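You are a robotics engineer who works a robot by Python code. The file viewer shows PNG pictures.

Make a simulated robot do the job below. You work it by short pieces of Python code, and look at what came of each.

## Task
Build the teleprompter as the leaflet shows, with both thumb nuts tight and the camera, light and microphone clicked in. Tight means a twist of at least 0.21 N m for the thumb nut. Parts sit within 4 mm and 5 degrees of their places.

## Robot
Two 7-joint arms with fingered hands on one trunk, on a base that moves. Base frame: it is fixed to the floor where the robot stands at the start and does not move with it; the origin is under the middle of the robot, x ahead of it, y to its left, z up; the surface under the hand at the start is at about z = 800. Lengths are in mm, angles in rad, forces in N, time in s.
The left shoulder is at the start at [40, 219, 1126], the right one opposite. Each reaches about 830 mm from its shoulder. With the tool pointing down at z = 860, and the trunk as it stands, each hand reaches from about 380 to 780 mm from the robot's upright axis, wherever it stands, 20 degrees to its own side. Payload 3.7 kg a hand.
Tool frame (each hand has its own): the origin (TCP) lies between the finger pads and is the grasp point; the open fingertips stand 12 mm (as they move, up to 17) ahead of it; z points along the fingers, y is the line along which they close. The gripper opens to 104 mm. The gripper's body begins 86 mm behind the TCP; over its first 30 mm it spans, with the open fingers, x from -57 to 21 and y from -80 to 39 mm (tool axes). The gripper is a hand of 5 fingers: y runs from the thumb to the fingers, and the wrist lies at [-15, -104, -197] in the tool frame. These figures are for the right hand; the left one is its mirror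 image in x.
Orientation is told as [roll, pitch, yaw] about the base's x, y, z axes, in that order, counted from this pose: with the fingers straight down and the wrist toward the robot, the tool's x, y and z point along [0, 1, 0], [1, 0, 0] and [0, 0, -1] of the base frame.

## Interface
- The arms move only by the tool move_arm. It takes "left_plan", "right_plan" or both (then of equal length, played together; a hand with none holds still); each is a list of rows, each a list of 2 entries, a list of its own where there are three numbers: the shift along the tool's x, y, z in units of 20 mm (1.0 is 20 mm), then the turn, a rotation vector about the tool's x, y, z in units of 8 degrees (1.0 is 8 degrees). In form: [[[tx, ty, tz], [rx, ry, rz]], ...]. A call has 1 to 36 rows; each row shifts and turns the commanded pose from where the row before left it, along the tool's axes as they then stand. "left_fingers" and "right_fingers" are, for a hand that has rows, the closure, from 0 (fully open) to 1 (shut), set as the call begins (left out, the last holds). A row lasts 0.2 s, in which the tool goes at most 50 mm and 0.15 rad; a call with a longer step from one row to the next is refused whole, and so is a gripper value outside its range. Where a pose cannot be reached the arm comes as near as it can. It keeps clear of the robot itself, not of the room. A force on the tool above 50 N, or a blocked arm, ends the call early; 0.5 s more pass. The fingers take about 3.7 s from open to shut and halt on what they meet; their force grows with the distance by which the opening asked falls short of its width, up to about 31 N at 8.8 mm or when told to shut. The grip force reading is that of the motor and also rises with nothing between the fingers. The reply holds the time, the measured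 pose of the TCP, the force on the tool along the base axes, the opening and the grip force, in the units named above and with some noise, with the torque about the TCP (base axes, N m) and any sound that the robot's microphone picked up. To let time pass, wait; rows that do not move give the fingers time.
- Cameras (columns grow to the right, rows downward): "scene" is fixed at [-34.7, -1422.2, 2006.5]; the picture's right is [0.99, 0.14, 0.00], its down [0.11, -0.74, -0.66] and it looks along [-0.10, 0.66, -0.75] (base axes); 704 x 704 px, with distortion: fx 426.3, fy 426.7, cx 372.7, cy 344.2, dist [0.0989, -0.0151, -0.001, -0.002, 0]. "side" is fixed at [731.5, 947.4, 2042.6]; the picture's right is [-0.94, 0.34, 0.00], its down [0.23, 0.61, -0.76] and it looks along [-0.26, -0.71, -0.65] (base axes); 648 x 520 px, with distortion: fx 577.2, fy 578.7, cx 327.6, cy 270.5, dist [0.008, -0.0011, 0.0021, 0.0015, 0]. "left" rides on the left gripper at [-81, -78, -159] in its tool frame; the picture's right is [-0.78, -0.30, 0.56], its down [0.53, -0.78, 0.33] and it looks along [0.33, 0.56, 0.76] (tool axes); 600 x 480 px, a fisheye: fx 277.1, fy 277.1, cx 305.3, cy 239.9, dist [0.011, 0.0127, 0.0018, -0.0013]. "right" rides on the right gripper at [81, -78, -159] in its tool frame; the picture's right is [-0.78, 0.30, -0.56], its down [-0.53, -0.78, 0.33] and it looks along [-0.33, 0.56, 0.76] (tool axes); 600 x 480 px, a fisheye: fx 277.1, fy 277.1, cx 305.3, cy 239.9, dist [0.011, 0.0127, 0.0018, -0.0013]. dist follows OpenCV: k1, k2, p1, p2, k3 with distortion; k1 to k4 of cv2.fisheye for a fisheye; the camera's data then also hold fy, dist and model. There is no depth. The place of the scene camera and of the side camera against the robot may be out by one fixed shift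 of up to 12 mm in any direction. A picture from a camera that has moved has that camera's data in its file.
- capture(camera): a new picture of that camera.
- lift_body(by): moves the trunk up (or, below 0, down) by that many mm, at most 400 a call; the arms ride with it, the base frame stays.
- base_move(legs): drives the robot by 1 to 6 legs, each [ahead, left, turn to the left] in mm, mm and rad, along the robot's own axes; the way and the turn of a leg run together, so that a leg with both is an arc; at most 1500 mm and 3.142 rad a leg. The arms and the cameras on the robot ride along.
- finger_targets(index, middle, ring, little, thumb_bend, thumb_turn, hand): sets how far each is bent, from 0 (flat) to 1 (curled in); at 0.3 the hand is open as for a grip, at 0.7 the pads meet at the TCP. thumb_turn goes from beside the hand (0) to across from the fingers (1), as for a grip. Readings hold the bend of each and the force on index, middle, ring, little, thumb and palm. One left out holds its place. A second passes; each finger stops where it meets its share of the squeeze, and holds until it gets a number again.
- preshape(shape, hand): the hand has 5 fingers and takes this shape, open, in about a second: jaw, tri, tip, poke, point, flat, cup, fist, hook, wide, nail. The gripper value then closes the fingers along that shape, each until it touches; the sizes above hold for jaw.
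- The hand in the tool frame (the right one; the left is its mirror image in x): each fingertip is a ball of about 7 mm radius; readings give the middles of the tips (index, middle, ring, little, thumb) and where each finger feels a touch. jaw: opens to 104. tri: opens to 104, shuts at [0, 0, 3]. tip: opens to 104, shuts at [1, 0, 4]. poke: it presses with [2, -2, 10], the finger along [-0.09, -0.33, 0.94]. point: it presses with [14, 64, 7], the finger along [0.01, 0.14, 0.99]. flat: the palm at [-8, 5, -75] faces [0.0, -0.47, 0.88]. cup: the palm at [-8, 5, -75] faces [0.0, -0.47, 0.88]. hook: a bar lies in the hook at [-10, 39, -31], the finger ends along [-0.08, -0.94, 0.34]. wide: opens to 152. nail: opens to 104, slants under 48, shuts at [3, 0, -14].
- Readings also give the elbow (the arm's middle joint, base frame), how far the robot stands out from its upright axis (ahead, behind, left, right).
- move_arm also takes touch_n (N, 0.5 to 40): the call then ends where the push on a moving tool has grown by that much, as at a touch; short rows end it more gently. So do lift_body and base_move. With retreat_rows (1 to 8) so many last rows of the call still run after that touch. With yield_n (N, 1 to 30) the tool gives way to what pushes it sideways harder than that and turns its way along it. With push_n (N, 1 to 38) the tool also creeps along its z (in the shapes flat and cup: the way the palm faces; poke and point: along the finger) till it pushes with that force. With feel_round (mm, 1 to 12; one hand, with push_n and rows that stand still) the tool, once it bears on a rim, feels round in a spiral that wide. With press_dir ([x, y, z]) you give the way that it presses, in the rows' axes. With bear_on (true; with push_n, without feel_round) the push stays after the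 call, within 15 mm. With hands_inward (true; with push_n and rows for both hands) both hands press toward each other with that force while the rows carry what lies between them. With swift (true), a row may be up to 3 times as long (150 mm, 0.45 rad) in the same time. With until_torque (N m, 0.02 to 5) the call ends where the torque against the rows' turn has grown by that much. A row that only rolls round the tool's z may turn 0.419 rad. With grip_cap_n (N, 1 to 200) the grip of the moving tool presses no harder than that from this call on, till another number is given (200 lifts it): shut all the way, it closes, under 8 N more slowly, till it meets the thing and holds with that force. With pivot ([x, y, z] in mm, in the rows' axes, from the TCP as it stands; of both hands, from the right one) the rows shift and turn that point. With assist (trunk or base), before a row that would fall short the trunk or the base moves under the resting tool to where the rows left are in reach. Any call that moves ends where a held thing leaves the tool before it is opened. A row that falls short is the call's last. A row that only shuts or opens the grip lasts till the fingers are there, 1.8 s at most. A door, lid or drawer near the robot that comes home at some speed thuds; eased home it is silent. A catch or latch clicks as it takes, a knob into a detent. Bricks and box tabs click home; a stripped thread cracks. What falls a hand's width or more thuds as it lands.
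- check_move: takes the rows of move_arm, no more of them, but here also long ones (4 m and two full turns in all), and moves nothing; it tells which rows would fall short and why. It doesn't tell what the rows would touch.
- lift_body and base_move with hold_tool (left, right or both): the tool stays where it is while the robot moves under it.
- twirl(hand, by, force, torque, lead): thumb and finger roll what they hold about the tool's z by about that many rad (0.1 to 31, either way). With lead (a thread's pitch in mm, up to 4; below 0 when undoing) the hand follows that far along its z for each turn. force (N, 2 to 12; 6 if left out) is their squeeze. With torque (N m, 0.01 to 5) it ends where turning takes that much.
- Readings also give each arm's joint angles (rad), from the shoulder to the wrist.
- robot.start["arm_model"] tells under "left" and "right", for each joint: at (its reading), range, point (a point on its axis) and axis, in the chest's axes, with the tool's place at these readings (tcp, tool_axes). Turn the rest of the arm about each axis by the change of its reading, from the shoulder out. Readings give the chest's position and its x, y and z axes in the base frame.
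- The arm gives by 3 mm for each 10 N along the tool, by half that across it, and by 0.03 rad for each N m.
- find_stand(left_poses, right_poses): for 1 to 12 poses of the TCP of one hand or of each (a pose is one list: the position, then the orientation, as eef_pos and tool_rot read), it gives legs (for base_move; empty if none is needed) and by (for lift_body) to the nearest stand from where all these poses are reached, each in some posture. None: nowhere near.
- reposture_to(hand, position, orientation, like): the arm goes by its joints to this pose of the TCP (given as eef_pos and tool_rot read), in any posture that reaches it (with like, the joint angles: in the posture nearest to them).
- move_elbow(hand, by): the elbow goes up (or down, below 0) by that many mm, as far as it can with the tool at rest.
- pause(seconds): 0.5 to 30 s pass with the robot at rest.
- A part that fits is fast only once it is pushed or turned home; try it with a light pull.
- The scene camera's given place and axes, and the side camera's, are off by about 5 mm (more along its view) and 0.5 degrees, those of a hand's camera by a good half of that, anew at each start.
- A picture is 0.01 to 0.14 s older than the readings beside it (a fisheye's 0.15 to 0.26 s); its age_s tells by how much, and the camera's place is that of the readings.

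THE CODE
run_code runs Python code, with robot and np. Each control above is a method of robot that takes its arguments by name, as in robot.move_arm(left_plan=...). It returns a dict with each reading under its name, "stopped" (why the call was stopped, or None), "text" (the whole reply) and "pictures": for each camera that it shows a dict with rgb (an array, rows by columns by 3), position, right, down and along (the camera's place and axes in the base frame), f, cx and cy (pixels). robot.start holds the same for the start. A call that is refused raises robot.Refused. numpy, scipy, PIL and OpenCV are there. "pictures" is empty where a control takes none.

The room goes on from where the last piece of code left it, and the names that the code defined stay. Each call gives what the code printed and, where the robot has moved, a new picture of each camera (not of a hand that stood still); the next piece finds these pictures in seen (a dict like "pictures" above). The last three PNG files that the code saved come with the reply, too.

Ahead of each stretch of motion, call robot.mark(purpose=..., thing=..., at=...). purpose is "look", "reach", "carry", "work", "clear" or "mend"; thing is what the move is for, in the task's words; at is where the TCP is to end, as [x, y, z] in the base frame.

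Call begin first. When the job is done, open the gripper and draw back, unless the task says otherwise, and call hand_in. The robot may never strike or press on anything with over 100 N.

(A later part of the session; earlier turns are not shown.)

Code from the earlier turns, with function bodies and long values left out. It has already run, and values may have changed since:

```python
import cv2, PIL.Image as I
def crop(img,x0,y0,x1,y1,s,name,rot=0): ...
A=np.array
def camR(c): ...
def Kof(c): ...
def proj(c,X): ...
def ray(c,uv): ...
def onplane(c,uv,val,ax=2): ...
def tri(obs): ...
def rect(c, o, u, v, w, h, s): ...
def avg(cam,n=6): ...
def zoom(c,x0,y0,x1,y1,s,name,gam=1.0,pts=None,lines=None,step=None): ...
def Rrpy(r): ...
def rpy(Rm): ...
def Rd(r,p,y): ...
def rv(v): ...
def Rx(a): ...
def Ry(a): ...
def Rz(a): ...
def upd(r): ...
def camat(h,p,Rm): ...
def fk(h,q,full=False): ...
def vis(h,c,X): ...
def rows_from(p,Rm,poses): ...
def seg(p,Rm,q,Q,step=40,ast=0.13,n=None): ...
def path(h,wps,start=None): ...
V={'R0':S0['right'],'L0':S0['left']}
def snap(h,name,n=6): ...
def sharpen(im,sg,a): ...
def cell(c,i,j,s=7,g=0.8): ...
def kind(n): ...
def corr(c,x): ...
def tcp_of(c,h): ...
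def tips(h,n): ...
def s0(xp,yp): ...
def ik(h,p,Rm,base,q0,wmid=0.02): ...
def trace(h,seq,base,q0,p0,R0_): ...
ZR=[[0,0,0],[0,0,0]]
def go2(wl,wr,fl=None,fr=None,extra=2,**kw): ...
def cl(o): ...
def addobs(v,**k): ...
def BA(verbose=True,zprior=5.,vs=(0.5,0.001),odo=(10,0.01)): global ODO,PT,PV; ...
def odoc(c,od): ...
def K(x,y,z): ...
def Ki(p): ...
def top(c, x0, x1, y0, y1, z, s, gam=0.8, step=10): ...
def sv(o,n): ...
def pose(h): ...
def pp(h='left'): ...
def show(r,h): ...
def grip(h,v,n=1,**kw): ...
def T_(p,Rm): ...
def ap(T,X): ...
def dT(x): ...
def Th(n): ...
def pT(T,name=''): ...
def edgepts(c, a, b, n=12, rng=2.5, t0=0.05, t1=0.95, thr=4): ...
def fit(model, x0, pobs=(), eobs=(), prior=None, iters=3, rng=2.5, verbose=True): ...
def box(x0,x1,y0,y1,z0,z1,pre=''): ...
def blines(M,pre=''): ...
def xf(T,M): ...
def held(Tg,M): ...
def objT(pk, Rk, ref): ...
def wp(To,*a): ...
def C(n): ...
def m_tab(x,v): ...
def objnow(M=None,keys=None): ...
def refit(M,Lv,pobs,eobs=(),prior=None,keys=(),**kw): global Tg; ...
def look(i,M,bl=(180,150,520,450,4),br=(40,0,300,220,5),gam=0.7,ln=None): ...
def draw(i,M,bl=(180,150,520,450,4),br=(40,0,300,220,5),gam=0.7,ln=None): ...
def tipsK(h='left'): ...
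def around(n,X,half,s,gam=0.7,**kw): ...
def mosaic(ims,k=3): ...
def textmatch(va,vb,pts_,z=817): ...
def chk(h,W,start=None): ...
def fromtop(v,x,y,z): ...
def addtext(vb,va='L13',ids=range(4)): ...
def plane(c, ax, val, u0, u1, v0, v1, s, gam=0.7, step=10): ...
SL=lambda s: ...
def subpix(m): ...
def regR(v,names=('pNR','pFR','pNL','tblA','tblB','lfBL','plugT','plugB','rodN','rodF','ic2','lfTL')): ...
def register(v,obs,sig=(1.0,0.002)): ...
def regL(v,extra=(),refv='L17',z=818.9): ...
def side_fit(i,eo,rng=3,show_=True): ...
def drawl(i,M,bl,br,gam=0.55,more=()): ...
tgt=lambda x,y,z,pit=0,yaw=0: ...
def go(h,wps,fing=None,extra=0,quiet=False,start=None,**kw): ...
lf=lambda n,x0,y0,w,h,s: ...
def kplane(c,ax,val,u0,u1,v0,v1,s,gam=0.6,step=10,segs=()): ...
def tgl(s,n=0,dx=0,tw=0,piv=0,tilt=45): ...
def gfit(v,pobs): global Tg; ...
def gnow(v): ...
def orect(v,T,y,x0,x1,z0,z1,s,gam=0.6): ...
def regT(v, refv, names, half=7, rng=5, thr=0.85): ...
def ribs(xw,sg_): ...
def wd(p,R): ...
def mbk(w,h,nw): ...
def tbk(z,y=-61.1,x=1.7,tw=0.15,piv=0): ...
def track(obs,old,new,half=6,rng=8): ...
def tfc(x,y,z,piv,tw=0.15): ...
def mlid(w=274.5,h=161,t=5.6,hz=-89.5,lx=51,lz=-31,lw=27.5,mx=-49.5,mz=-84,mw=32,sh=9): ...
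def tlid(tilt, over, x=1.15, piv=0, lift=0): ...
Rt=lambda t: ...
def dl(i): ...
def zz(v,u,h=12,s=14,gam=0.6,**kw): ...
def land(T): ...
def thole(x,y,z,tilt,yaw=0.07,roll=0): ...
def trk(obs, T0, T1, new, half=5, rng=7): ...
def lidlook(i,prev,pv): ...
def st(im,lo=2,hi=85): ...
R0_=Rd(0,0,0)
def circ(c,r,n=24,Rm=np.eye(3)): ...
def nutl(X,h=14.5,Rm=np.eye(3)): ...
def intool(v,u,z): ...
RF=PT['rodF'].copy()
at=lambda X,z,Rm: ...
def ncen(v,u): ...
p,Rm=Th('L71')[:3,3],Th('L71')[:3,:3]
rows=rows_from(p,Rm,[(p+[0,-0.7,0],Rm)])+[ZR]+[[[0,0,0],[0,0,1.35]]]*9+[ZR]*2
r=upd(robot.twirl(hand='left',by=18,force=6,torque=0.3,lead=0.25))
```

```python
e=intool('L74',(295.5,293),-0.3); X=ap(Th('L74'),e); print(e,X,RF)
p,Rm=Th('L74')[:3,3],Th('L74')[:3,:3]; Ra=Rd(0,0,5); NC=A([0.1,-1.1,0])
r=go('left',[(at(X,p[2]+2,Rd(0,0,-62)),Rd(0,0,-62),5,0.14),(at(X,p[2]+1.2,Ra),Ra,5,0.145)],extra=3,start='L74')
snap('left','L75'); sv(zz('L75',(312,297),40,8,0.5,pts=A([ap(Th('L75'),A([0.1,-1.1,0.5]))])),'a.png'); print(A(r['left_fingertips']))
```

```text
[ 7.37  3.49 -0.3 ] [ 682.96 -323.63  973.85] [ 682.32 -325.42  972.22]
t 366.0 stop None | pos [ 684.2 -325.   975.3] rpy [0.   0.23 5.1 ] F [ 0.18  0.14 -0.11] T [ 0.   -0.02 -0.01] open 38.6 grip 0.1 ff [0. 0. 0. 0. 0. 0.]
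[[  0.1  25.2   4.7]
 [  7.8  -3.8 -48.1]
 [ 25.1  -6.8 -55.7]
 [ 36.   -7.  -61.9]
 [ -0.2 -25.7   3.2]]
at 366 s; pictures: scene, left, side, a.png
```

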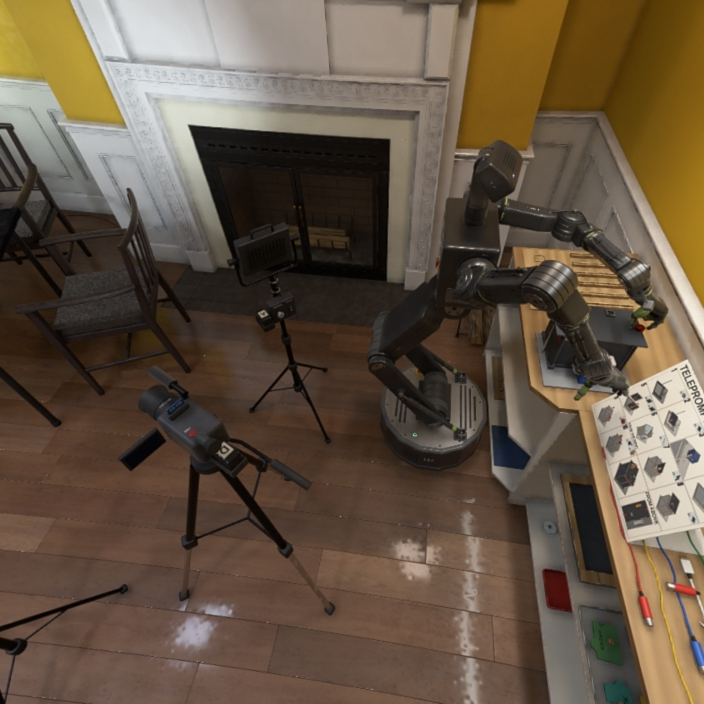

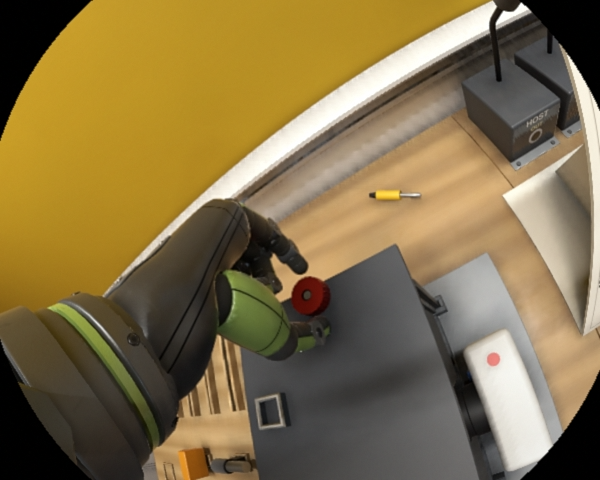

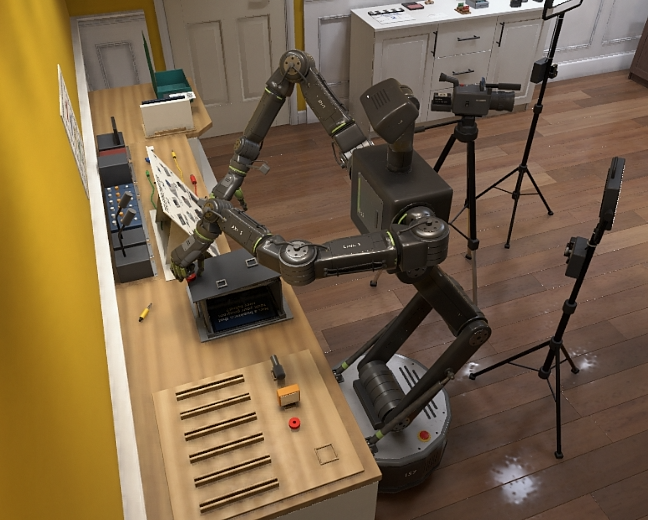

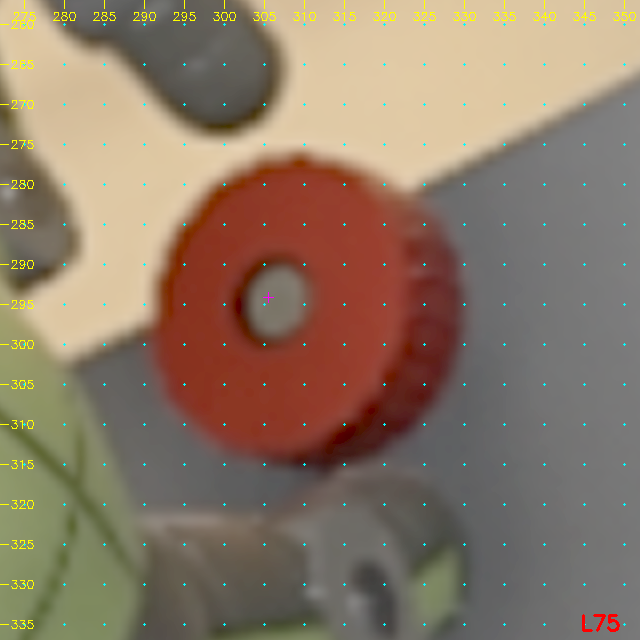

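```python
r=upd(robot.move_arm(left_plan=[[[0,-0.02,0.085],[0,0,0]],ZR,ZR,ZR,ZR],left_fingers=1.0,grip_cap_n=200)); show(r,'left')
r=upd(robot.move_arm(left_plan=[ZR]*3)); show(r,'left'); print(A(r['left_fingertips'])); snap('left','L76')
r=upd(robot.move_arm(left_plan=[[[0,0,0],[0,0,0.3]]]*22,pivot=[0,-1.1,0],until_torque=0.32)); show(r,'left'); print(A(r['left_fingertips']))
snap('left','L77'); sv(mosaic([zz('L76',(312,297),40,8,0.5),zz('L77',(312,297),40,8,0.5)],2),'a.png')
```

```text
t 367.5 stop None | pos [ 683.6 -324.6  972.7] rpy [0.   0.29 5.1 ] F [-0.08 -0.26  2.75] T [-0.01  0.02  0.06] open 23.5 grip 31.0 ff [14.7  0.1  0.   0.  17.3  0.1]
    left_touch: [[-2.3, 11.9, 4.3], -, -, -, [-1.1, -15.6, 3.2]]
t 368.5 stop None | pos [ 683.2 -325.1  972.6] rpy [0.   0.23 4.98] F [-1.39 -0.8   1.67] T [-0.04  0.02  0.02] open 19.3 grip 31.4 ff [27.   0.1  0.   0.  30.5  0.1]
    left_touch: [[-0.2, 13.0, 4.5], -, -, -, [0.4, -13.7, 2.6]]
[[  0.3  16.2   4.3]
 [  8.2  -2.6 -57.7]
 [ 24.9  -5.6 -65.6]
 [ 38.   -6.1 -69.6]
 [ -1.3 -18.2   3.1]]
t 375.4 stop None | pos [ 671.1 -334.3  975.2] rpy [ -0.97  -0.06 -47.96] F [-19.6  -7.3  -0.2] T [-0.04  0.02  0.15] open 0.1 grip 30.5 ff [0.  0.  0.  0.1 0.  0.1]
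[[ -4.2  -6.8   0.7]
 [  9.   -2.1 -58.3]
 [ 23.9  -5.3 -65. ]
 [ 38.   -6.1 -69.6]
 [  0.3  -9.2   2.7]]
at 375 s; pictures: scene, left, side, a.png
```

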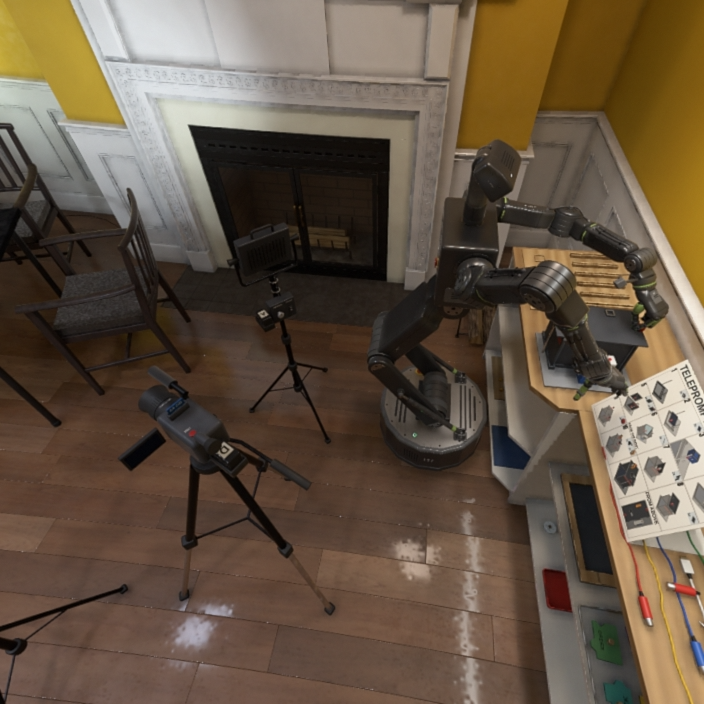

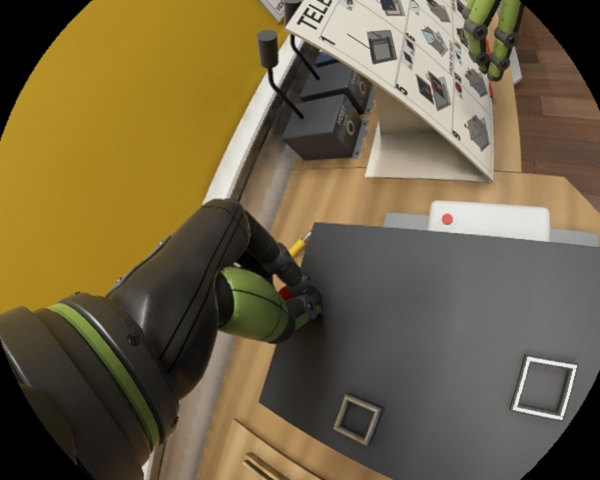

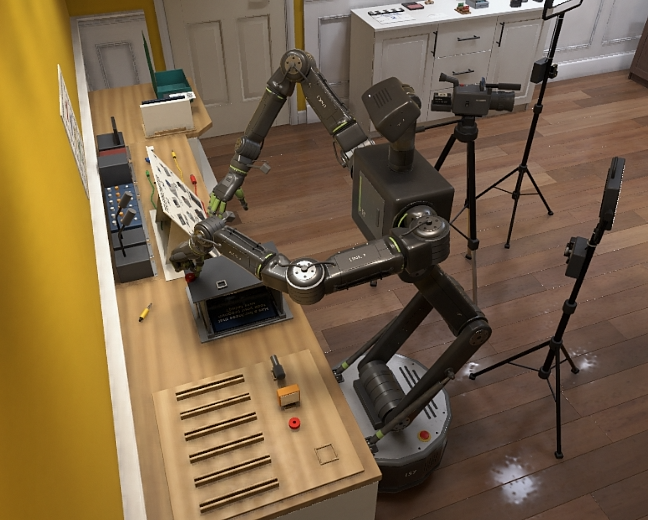

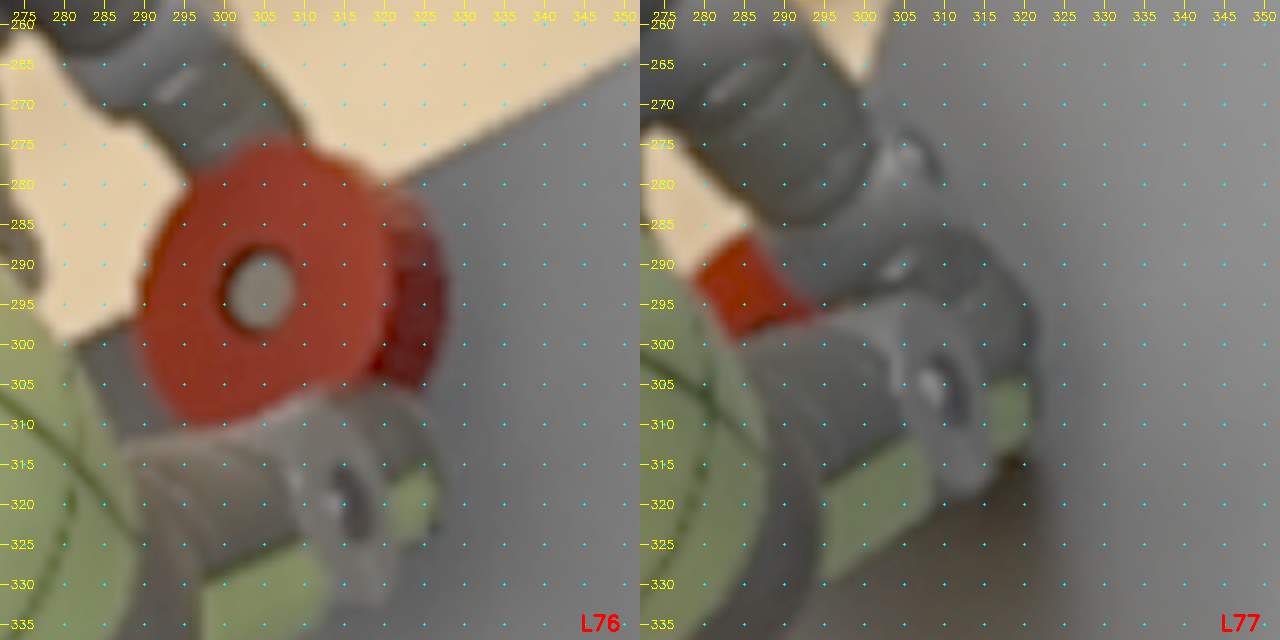

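```python
snap('right','R77'); regR('R77'); V['SD7']=avg('side'); p,Rm=pose('left'); print(p,np.degrees(rpy(Rm)),pose('right')[0],Th('R74')[:3,3])
r=robot.check_move(left_plan=[ZR]); print({k:r[k] for k in r if k.startswith('left_') or 'robot' in k or 'chest' in k})
sv(mosaic([zoom(C(n),175,235,305,345,5,None,0.6) for n in ('SD6','SD7')],2),'a.png')
zoom(C('R77'),20,0,360,260,3.6,'b.png',0.6,pts=A([PT[k] for k in ('pNR','pFR','pNL','tblA','plugT','plugB','rodN','dot')]))
```

```text
reg R77 9 [-0.98 -1.24  1.53] [-0.04  0.02  0.05] max res 1.7
[ 670.86 -333.55  974.35] [ -0.89  -0.06 -48.05] [ 502.63 -595.06  955.72] [ 504.5  -595.48  956.31]
{}
at 375 s; pictures: scene, side, a.png, b.png
```

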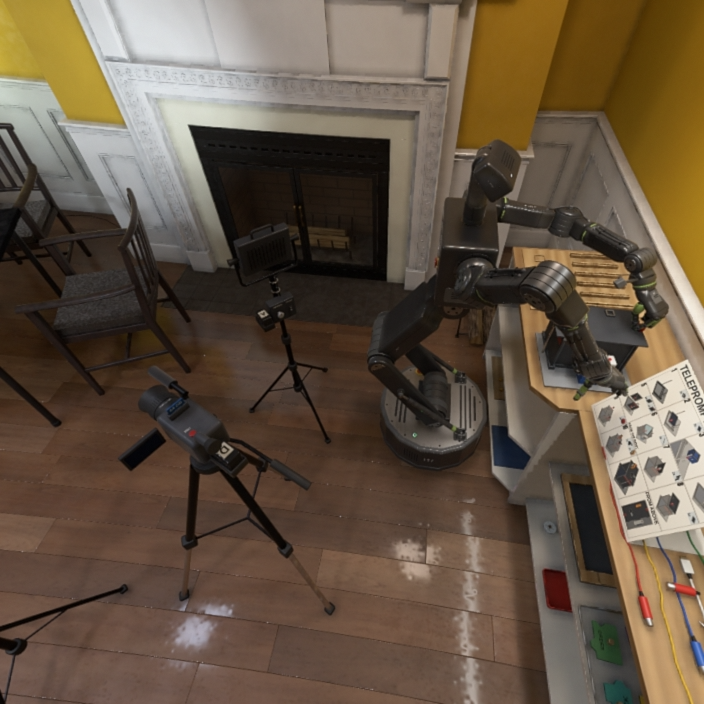

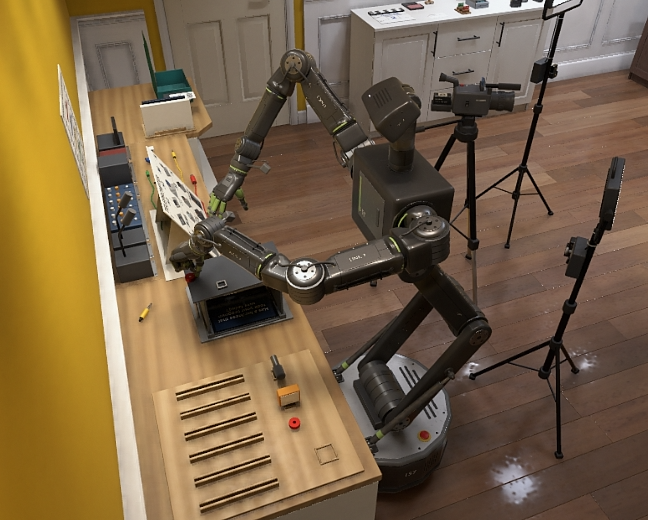

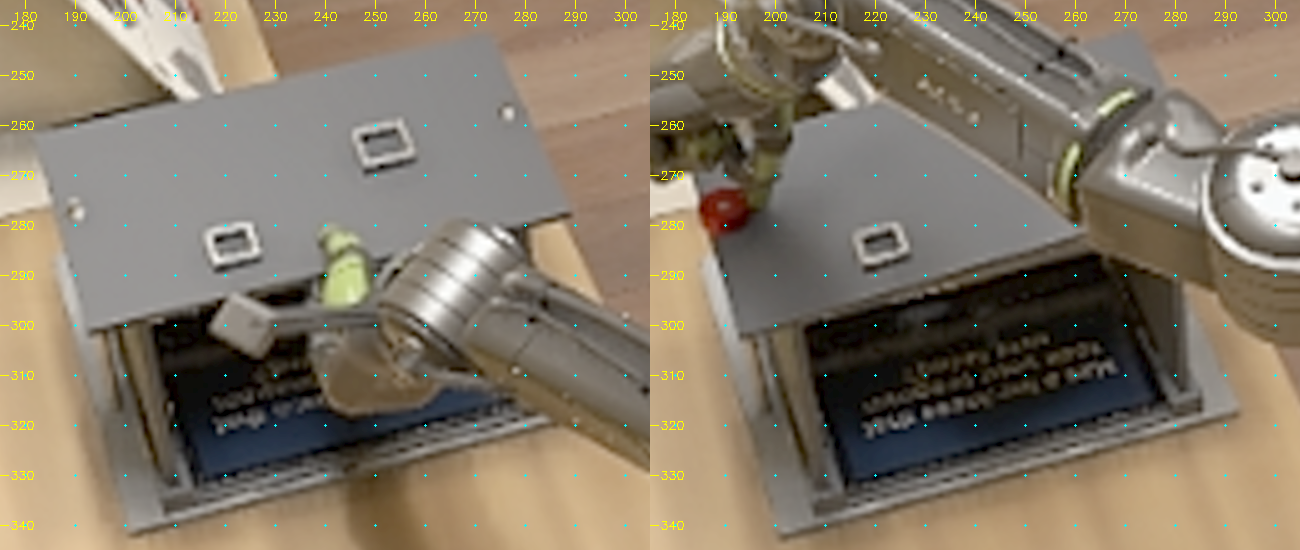

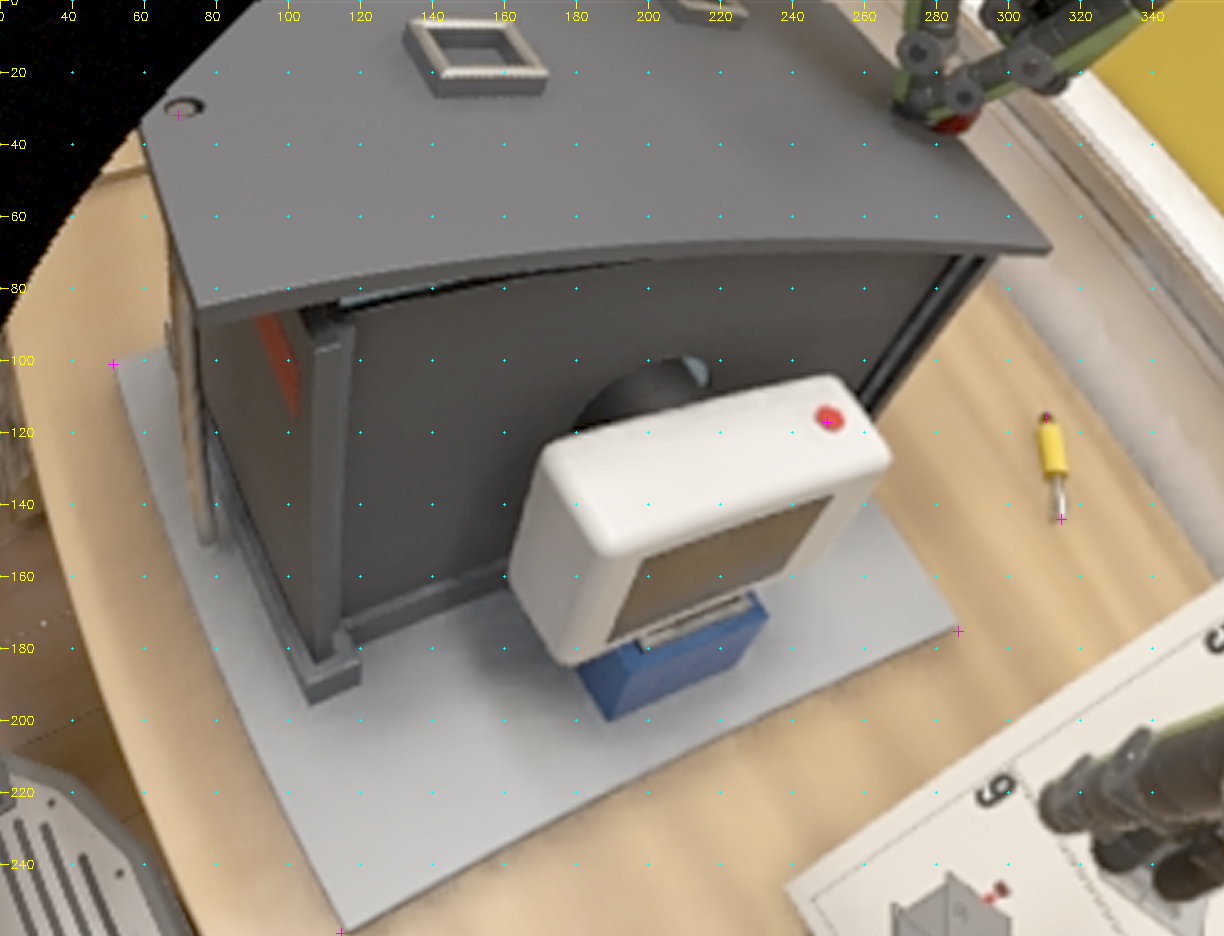

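```python
robot.mark(purpose='mend',thing='thumb nut',at=[683,-325,974])
r=upd(robot.move_arm(left_plan=[[[-0.25,0,0],[0,0,0]]]*2+[ZR]*6,left_fingers=cl(42))); show(r,'left')
snap('left','L78'); snap('right','R78'); regR('R78',names=('pNR','pFR','pNL','tblA','tblB','lfBL','plugT','plugB','ic2','lfTL'))
sv(mosaic([zoom(C(n),40,0,340,130,2.2,None,0.6) for n in ('R72','R73','R74','R78')]+[zz(n,(282,29),22,15)[:286] if False else zoom(C(n),255,14,315,40,11,None,0.6) for n in ('R72','R73','R74','R78')],2),'a.png')
```

```text
t 377.5 stop None | pos [ 675.7 -332.1  975.3] rpy [ -0.29   0.52 -47.84] F [-0.21 -0.06  3.19] T [ 0.13  0.1  -0.01] open 43.9 grip 0.0 ff [0.  0.1 0.  0.1 4.1 0.1]
    left_touch: [-, -, -, -, [-3.2, -34.4, 12.5]]
reg R78 9 [-1.12  0.31  1.75] [-0.03 -0.05  0.06] max res 1.8
at 377 s; pictures: scene, left, side, a.png
```

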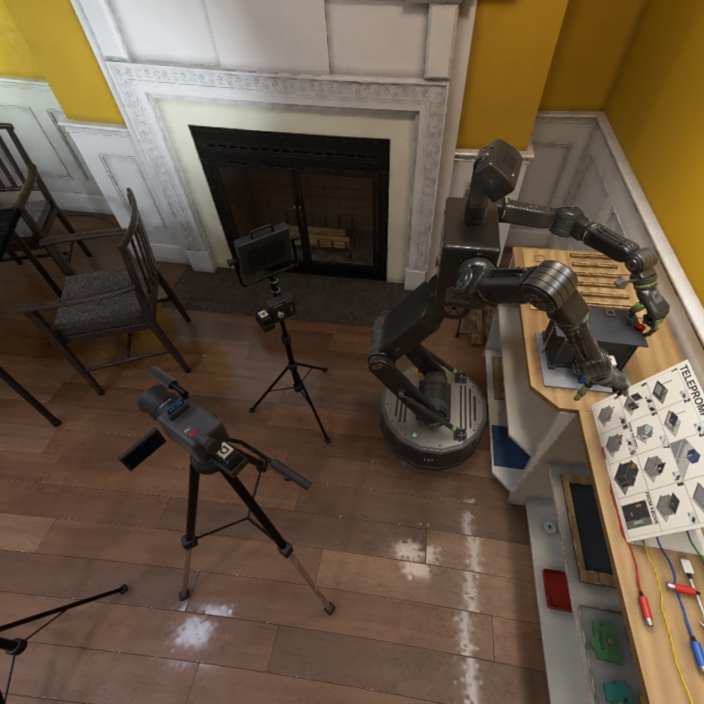

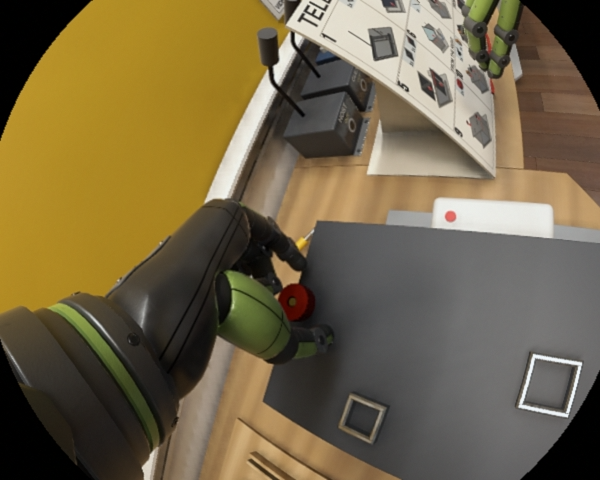

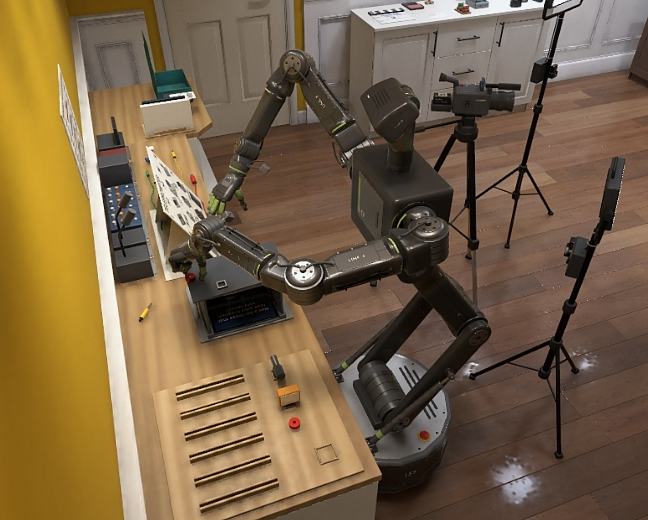

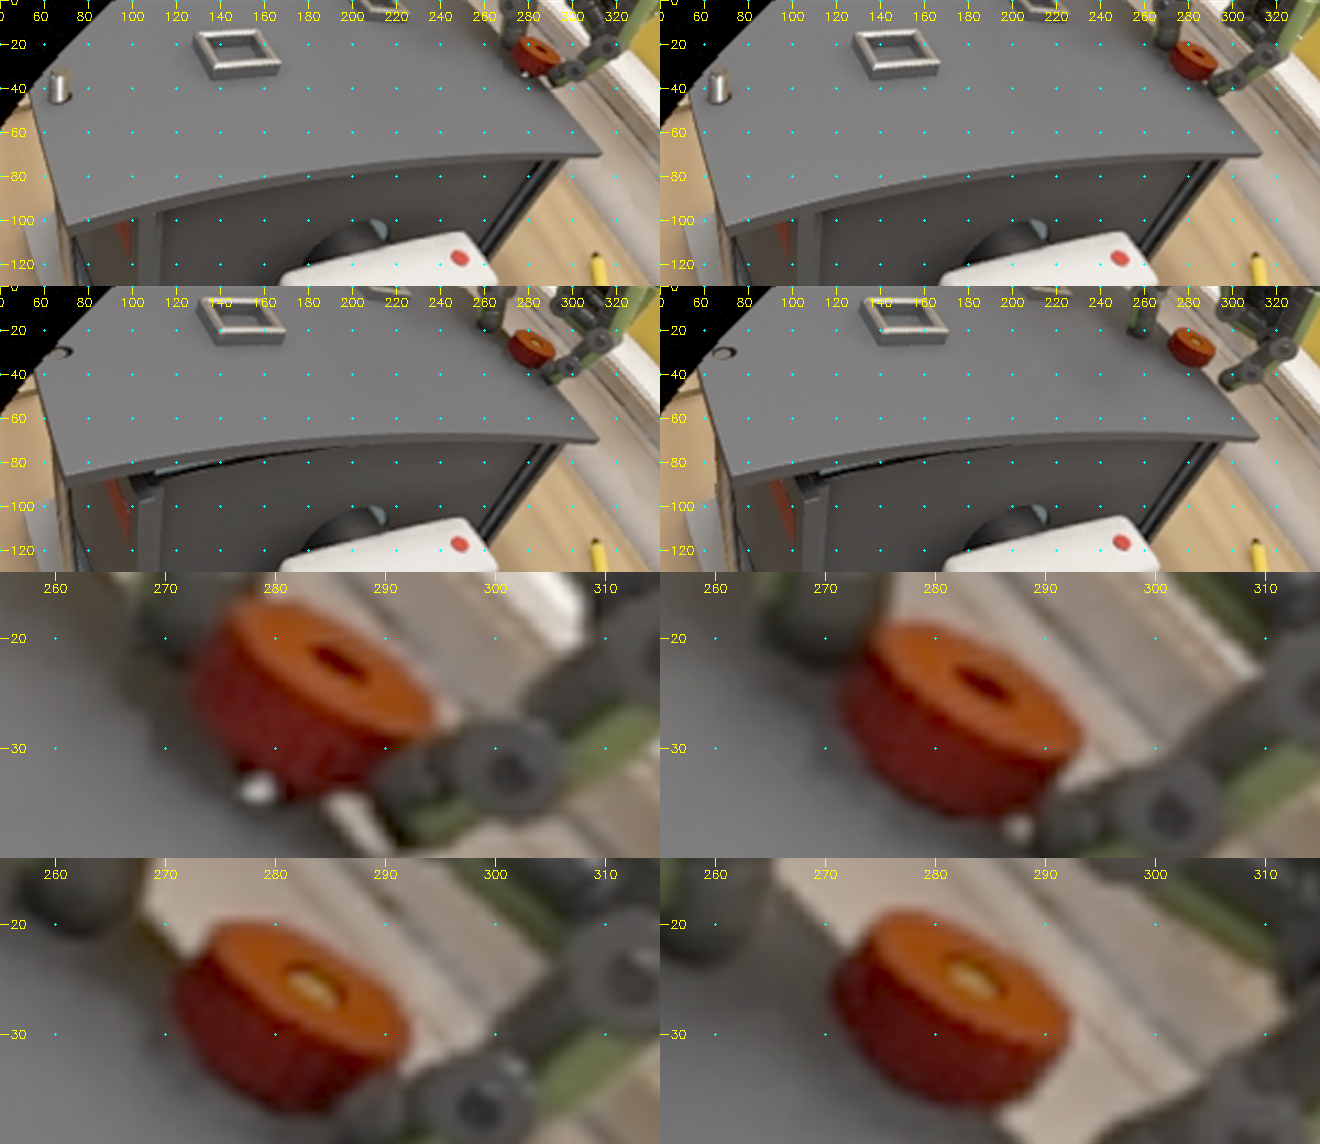

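```python
def nutpix(v,u0,ref=('L74',(295.5,293)),h=5):
    g=lambda n: V[n]['rgb'].astype(np.float32)
    f=lambda n,u,k: cv2.resize(cv2.getRectSubPix(g(n),(2*k+1,)*2,tuple(map(float,u))),None,fx=3,fy=3,interpolation=cv2.INTER_CUBIC)
    mx,dx,dy=subpix(cv2.matchTemplate(f(v,u0,h+6),f(*ref,h),cv2.TM_CCOEFF_NORMED)); return A(u0)+[dx/3-6,dy/3-6],mx
u,mx=nutpix('L78',(292.5,302)); e=intool('L78',u,0.3); print(u,mx,e)
d=e-A([0.1,-1.1,0]); rows=[[[float(d[0])/60,float(d[1])/60,-0.09],[0,0,0]]]+[[[float(d[0])/60,float(d[1])/60,0.01],[0,0,0]]]*2+[ZR]*3
r=upd(robot.move_arm(left_plan=rows,left_fingers=cl(36))); show(r,'left')
snap('left','L79'); u,mx=nutpix('L79',(305,294)); e=intool('L79',u,0.3); print(u,mx,e)
if np.linalg.norm(e[:2]-[0.1,-1.1])<2.2:
    r=upd(robot.twirl(hand='left',by=-1.2,force=11)); show(r,'left')
snap('left','L80'); snap('right','R80')
sv(mosaic([zoom(C('R80'),40,0,340,130,4,None,0.6)],1),'a.png'); sv(mosaic([zz('L79',(312,297),40,8,0.5),zz('L80',(312,297),40,8,0.5)],2),'b.png')
```

```text
[291.8  301.58] 0.9695796966552734 [13.03 -0.81  0.3 ]
t 378.9 stop None | pos [ 684.6 -324.3  975.1] rpy [ -0.23   0.11 -47.84] F [0.21 0.44 0.13] T [-0.03 -0.04  0.  ] open 36.6 grip 0.0 ff [0.  0.1 0.  0.1 0.  0. ]
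[306.36 295.67] 0.912714958190918 [-0.2  -2.63  0.3 ]
t 388.2 stop None | pos [ 684.7 -324.2  974.7] rpy [ -0.23   0.23 -47.84] F [-0.02 -0.05 -0.09] T [0.   0.   0.02] open 25.1 grip 0.2 ff [0.  0.  0.  0.  0.1 0. ]
    fingers rolled: -1.187
    strokes: 3
at 388 s; pictures: scene, left, side, a.png, b.png
```

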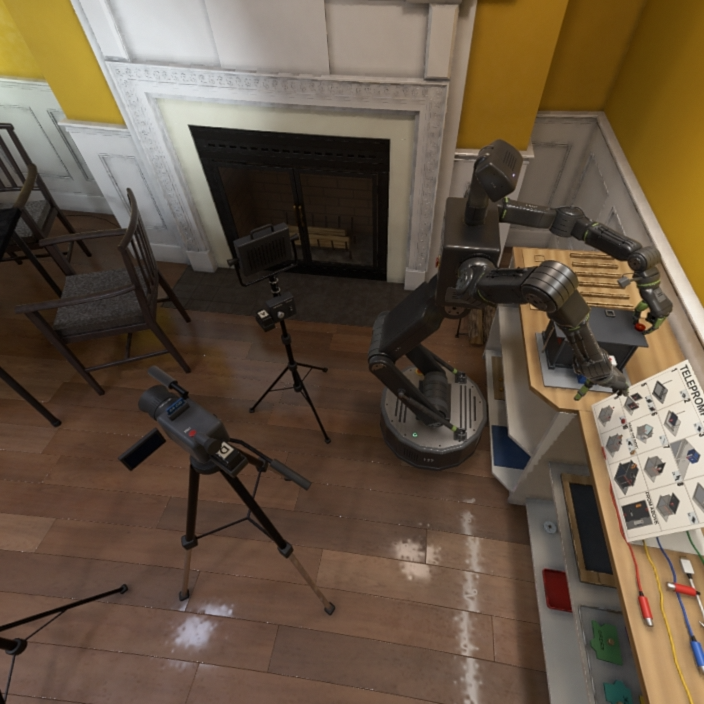

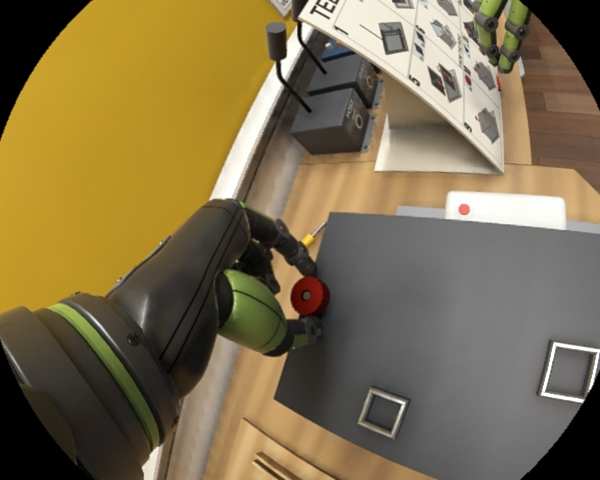

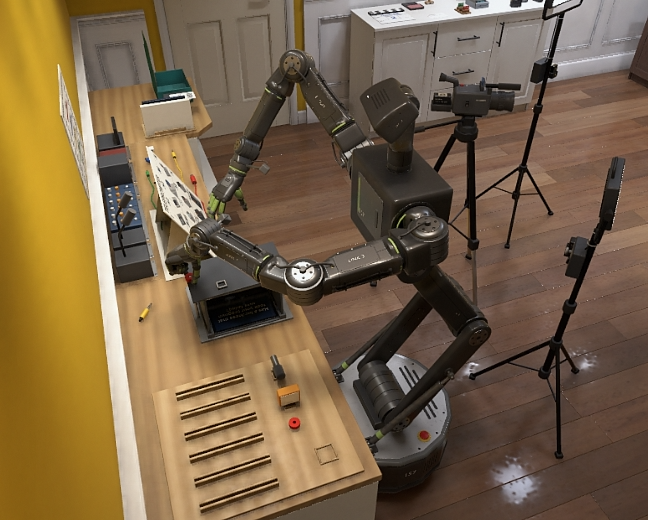

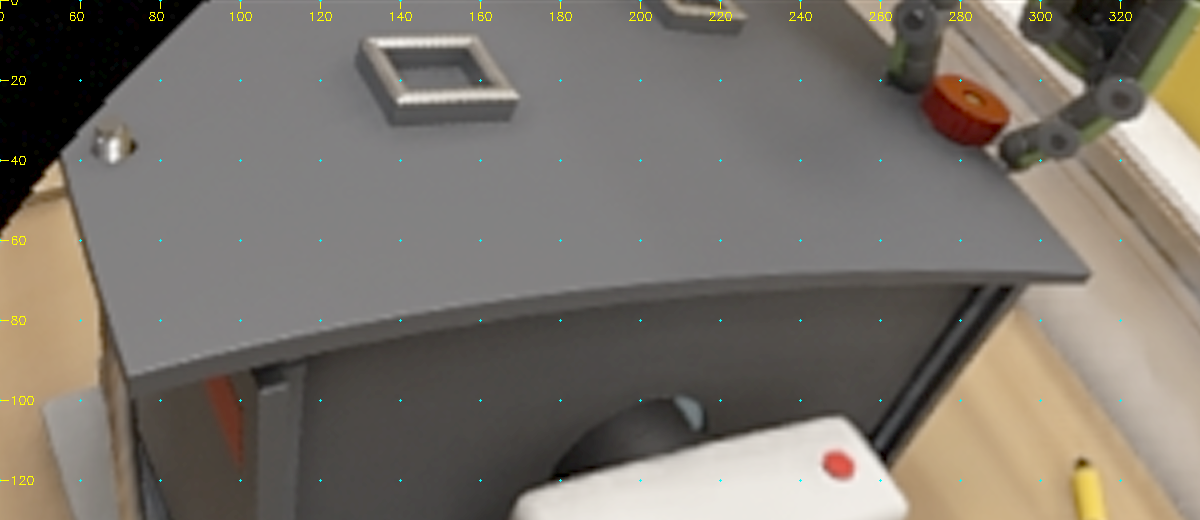

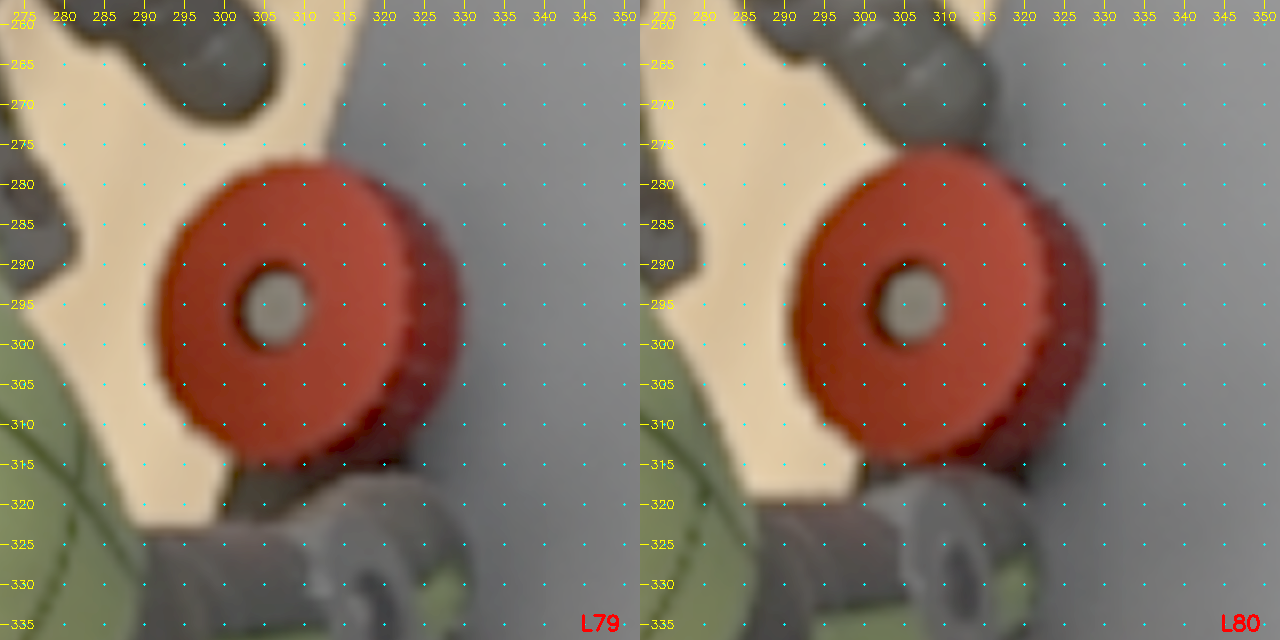

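```python
r=upd(robot.twirl(hand='left',by=-1.5,force=7)); show(r,'left'); print(A(r['left_fingertips']))
snap('left','L81'); snap('right','R81')
sv(mosaic([zoom(C('R81'),40,0,340,130,4,None,0.6)],1),'a.png'); sv(mosaic([st(zz(n,(68,37),9,19,0.8)) for n in ('R62','R63','R80','R81')],4),'b.png')
```

```text
t 399.6 stop None | pos [ 684.3 -324.6  975.2] rpy [ -0.23   0.23 -47.84] F [-1.93  2.45  0.64] T [0.   0.   0.01] open 23.2 grip 0.1 ff [0.1 0.  0.  0.  1.  0. ]
    left_touch: [-, -, -, -, [5.5, -25.2, 12.0]]
    fingers rolled: -1.536
    strokes: 4
[[ -8.   21.    4.3]
 [  8.4  -2.9 -50.4]
 [ 24.2  -6.1 -59.2]
 [ 36.8  -7.4 -65.1]
 [  9.1 -22.    4.5]]
at 400 s; pictures: scene, side, a.png, b.png
```

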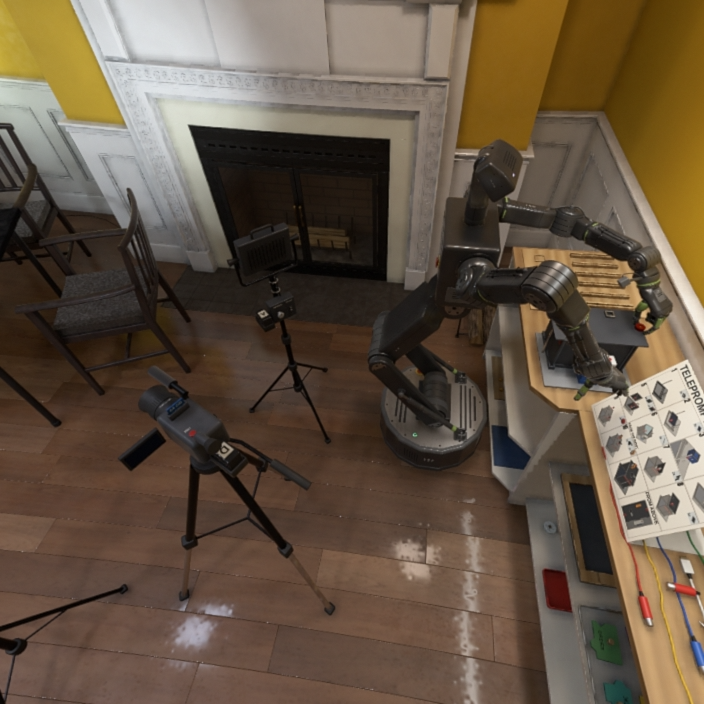

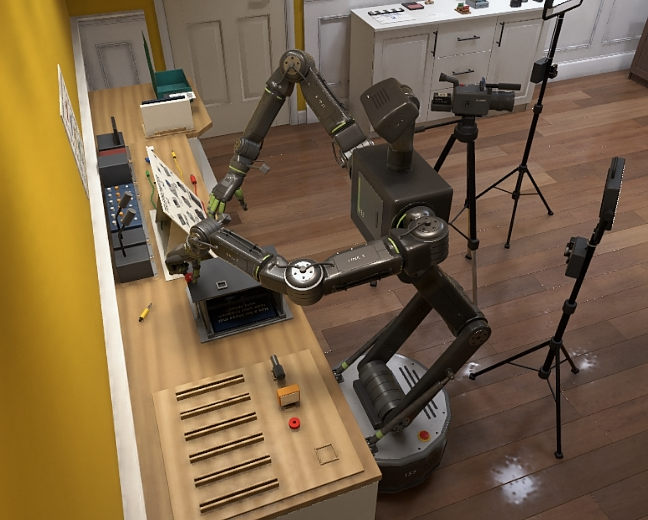

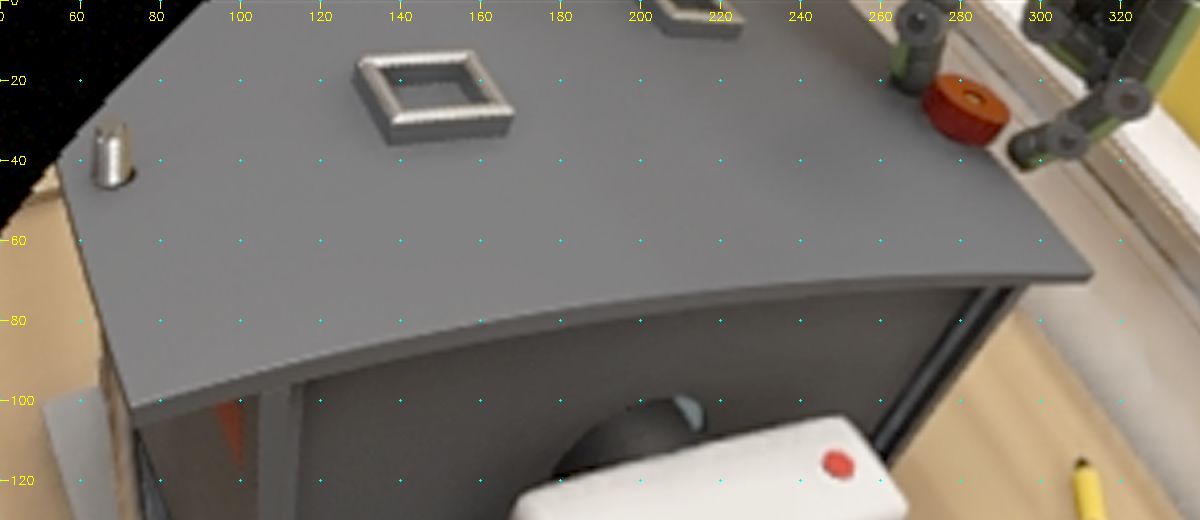

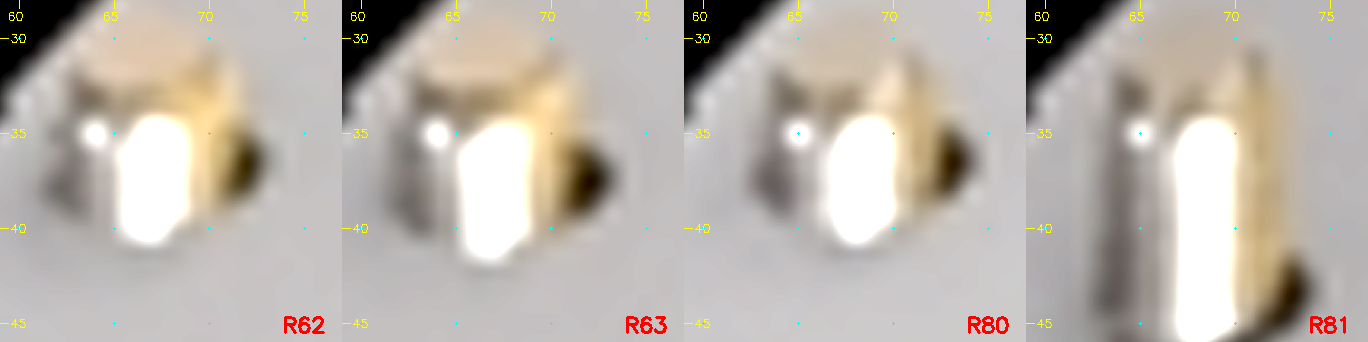

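```python
p,Rm=Th('L81')[:3,3],Th('L81')[:3,:3]; N2=A([525.4,133.0,821.0])
robot.mark(purpose='clear',thing='thumb nut',at=(p+[0,0,26]).round().tolist())
r=go('left',[(p+[0,0,26],Rm,9)],fing=cl(44),start='L81',quiet=True)
robot.mark(purpose='reach',thing='thumb nut',at=[527,133,820])
W=[(A([650,-200,1010.]),Rd(0,0,-32),30,0.1),(A([540,100,915.]),R0_,42,0.1),(at(N2,870,R0_),R0_,22),(at(N2,838,R0_),R0_,12)]
r=go('left',W,extra=3,start='cmd'); print(A(r['left_fingertips']))
snap('left','L82'); sv(mosaic([around('L82',N2,40,8,0.7,pts=A([N2]),step=5)],1),'a.png')
```

```text
t 406.1 stop None | pos [528.  133.4 834.3] rpy [0.17 0.06 0.29] F [ 0.04  0.05 -0.15] T [ 0.01  0.   -0.04] open 41.9 grip 0.0 ff [0. 0. 0. 0. 0. 0.]
[[ -0.2  28.8   4.1]
 [  9.9  -3.9 -47.2]
 [ 24.8  -7.4 -55.3]
 [ 36.7  -8.1 -61.5]
 [ -0.1 -30.4   2.5]]
at 406 s; pictures: scene, left, side, a.png
```

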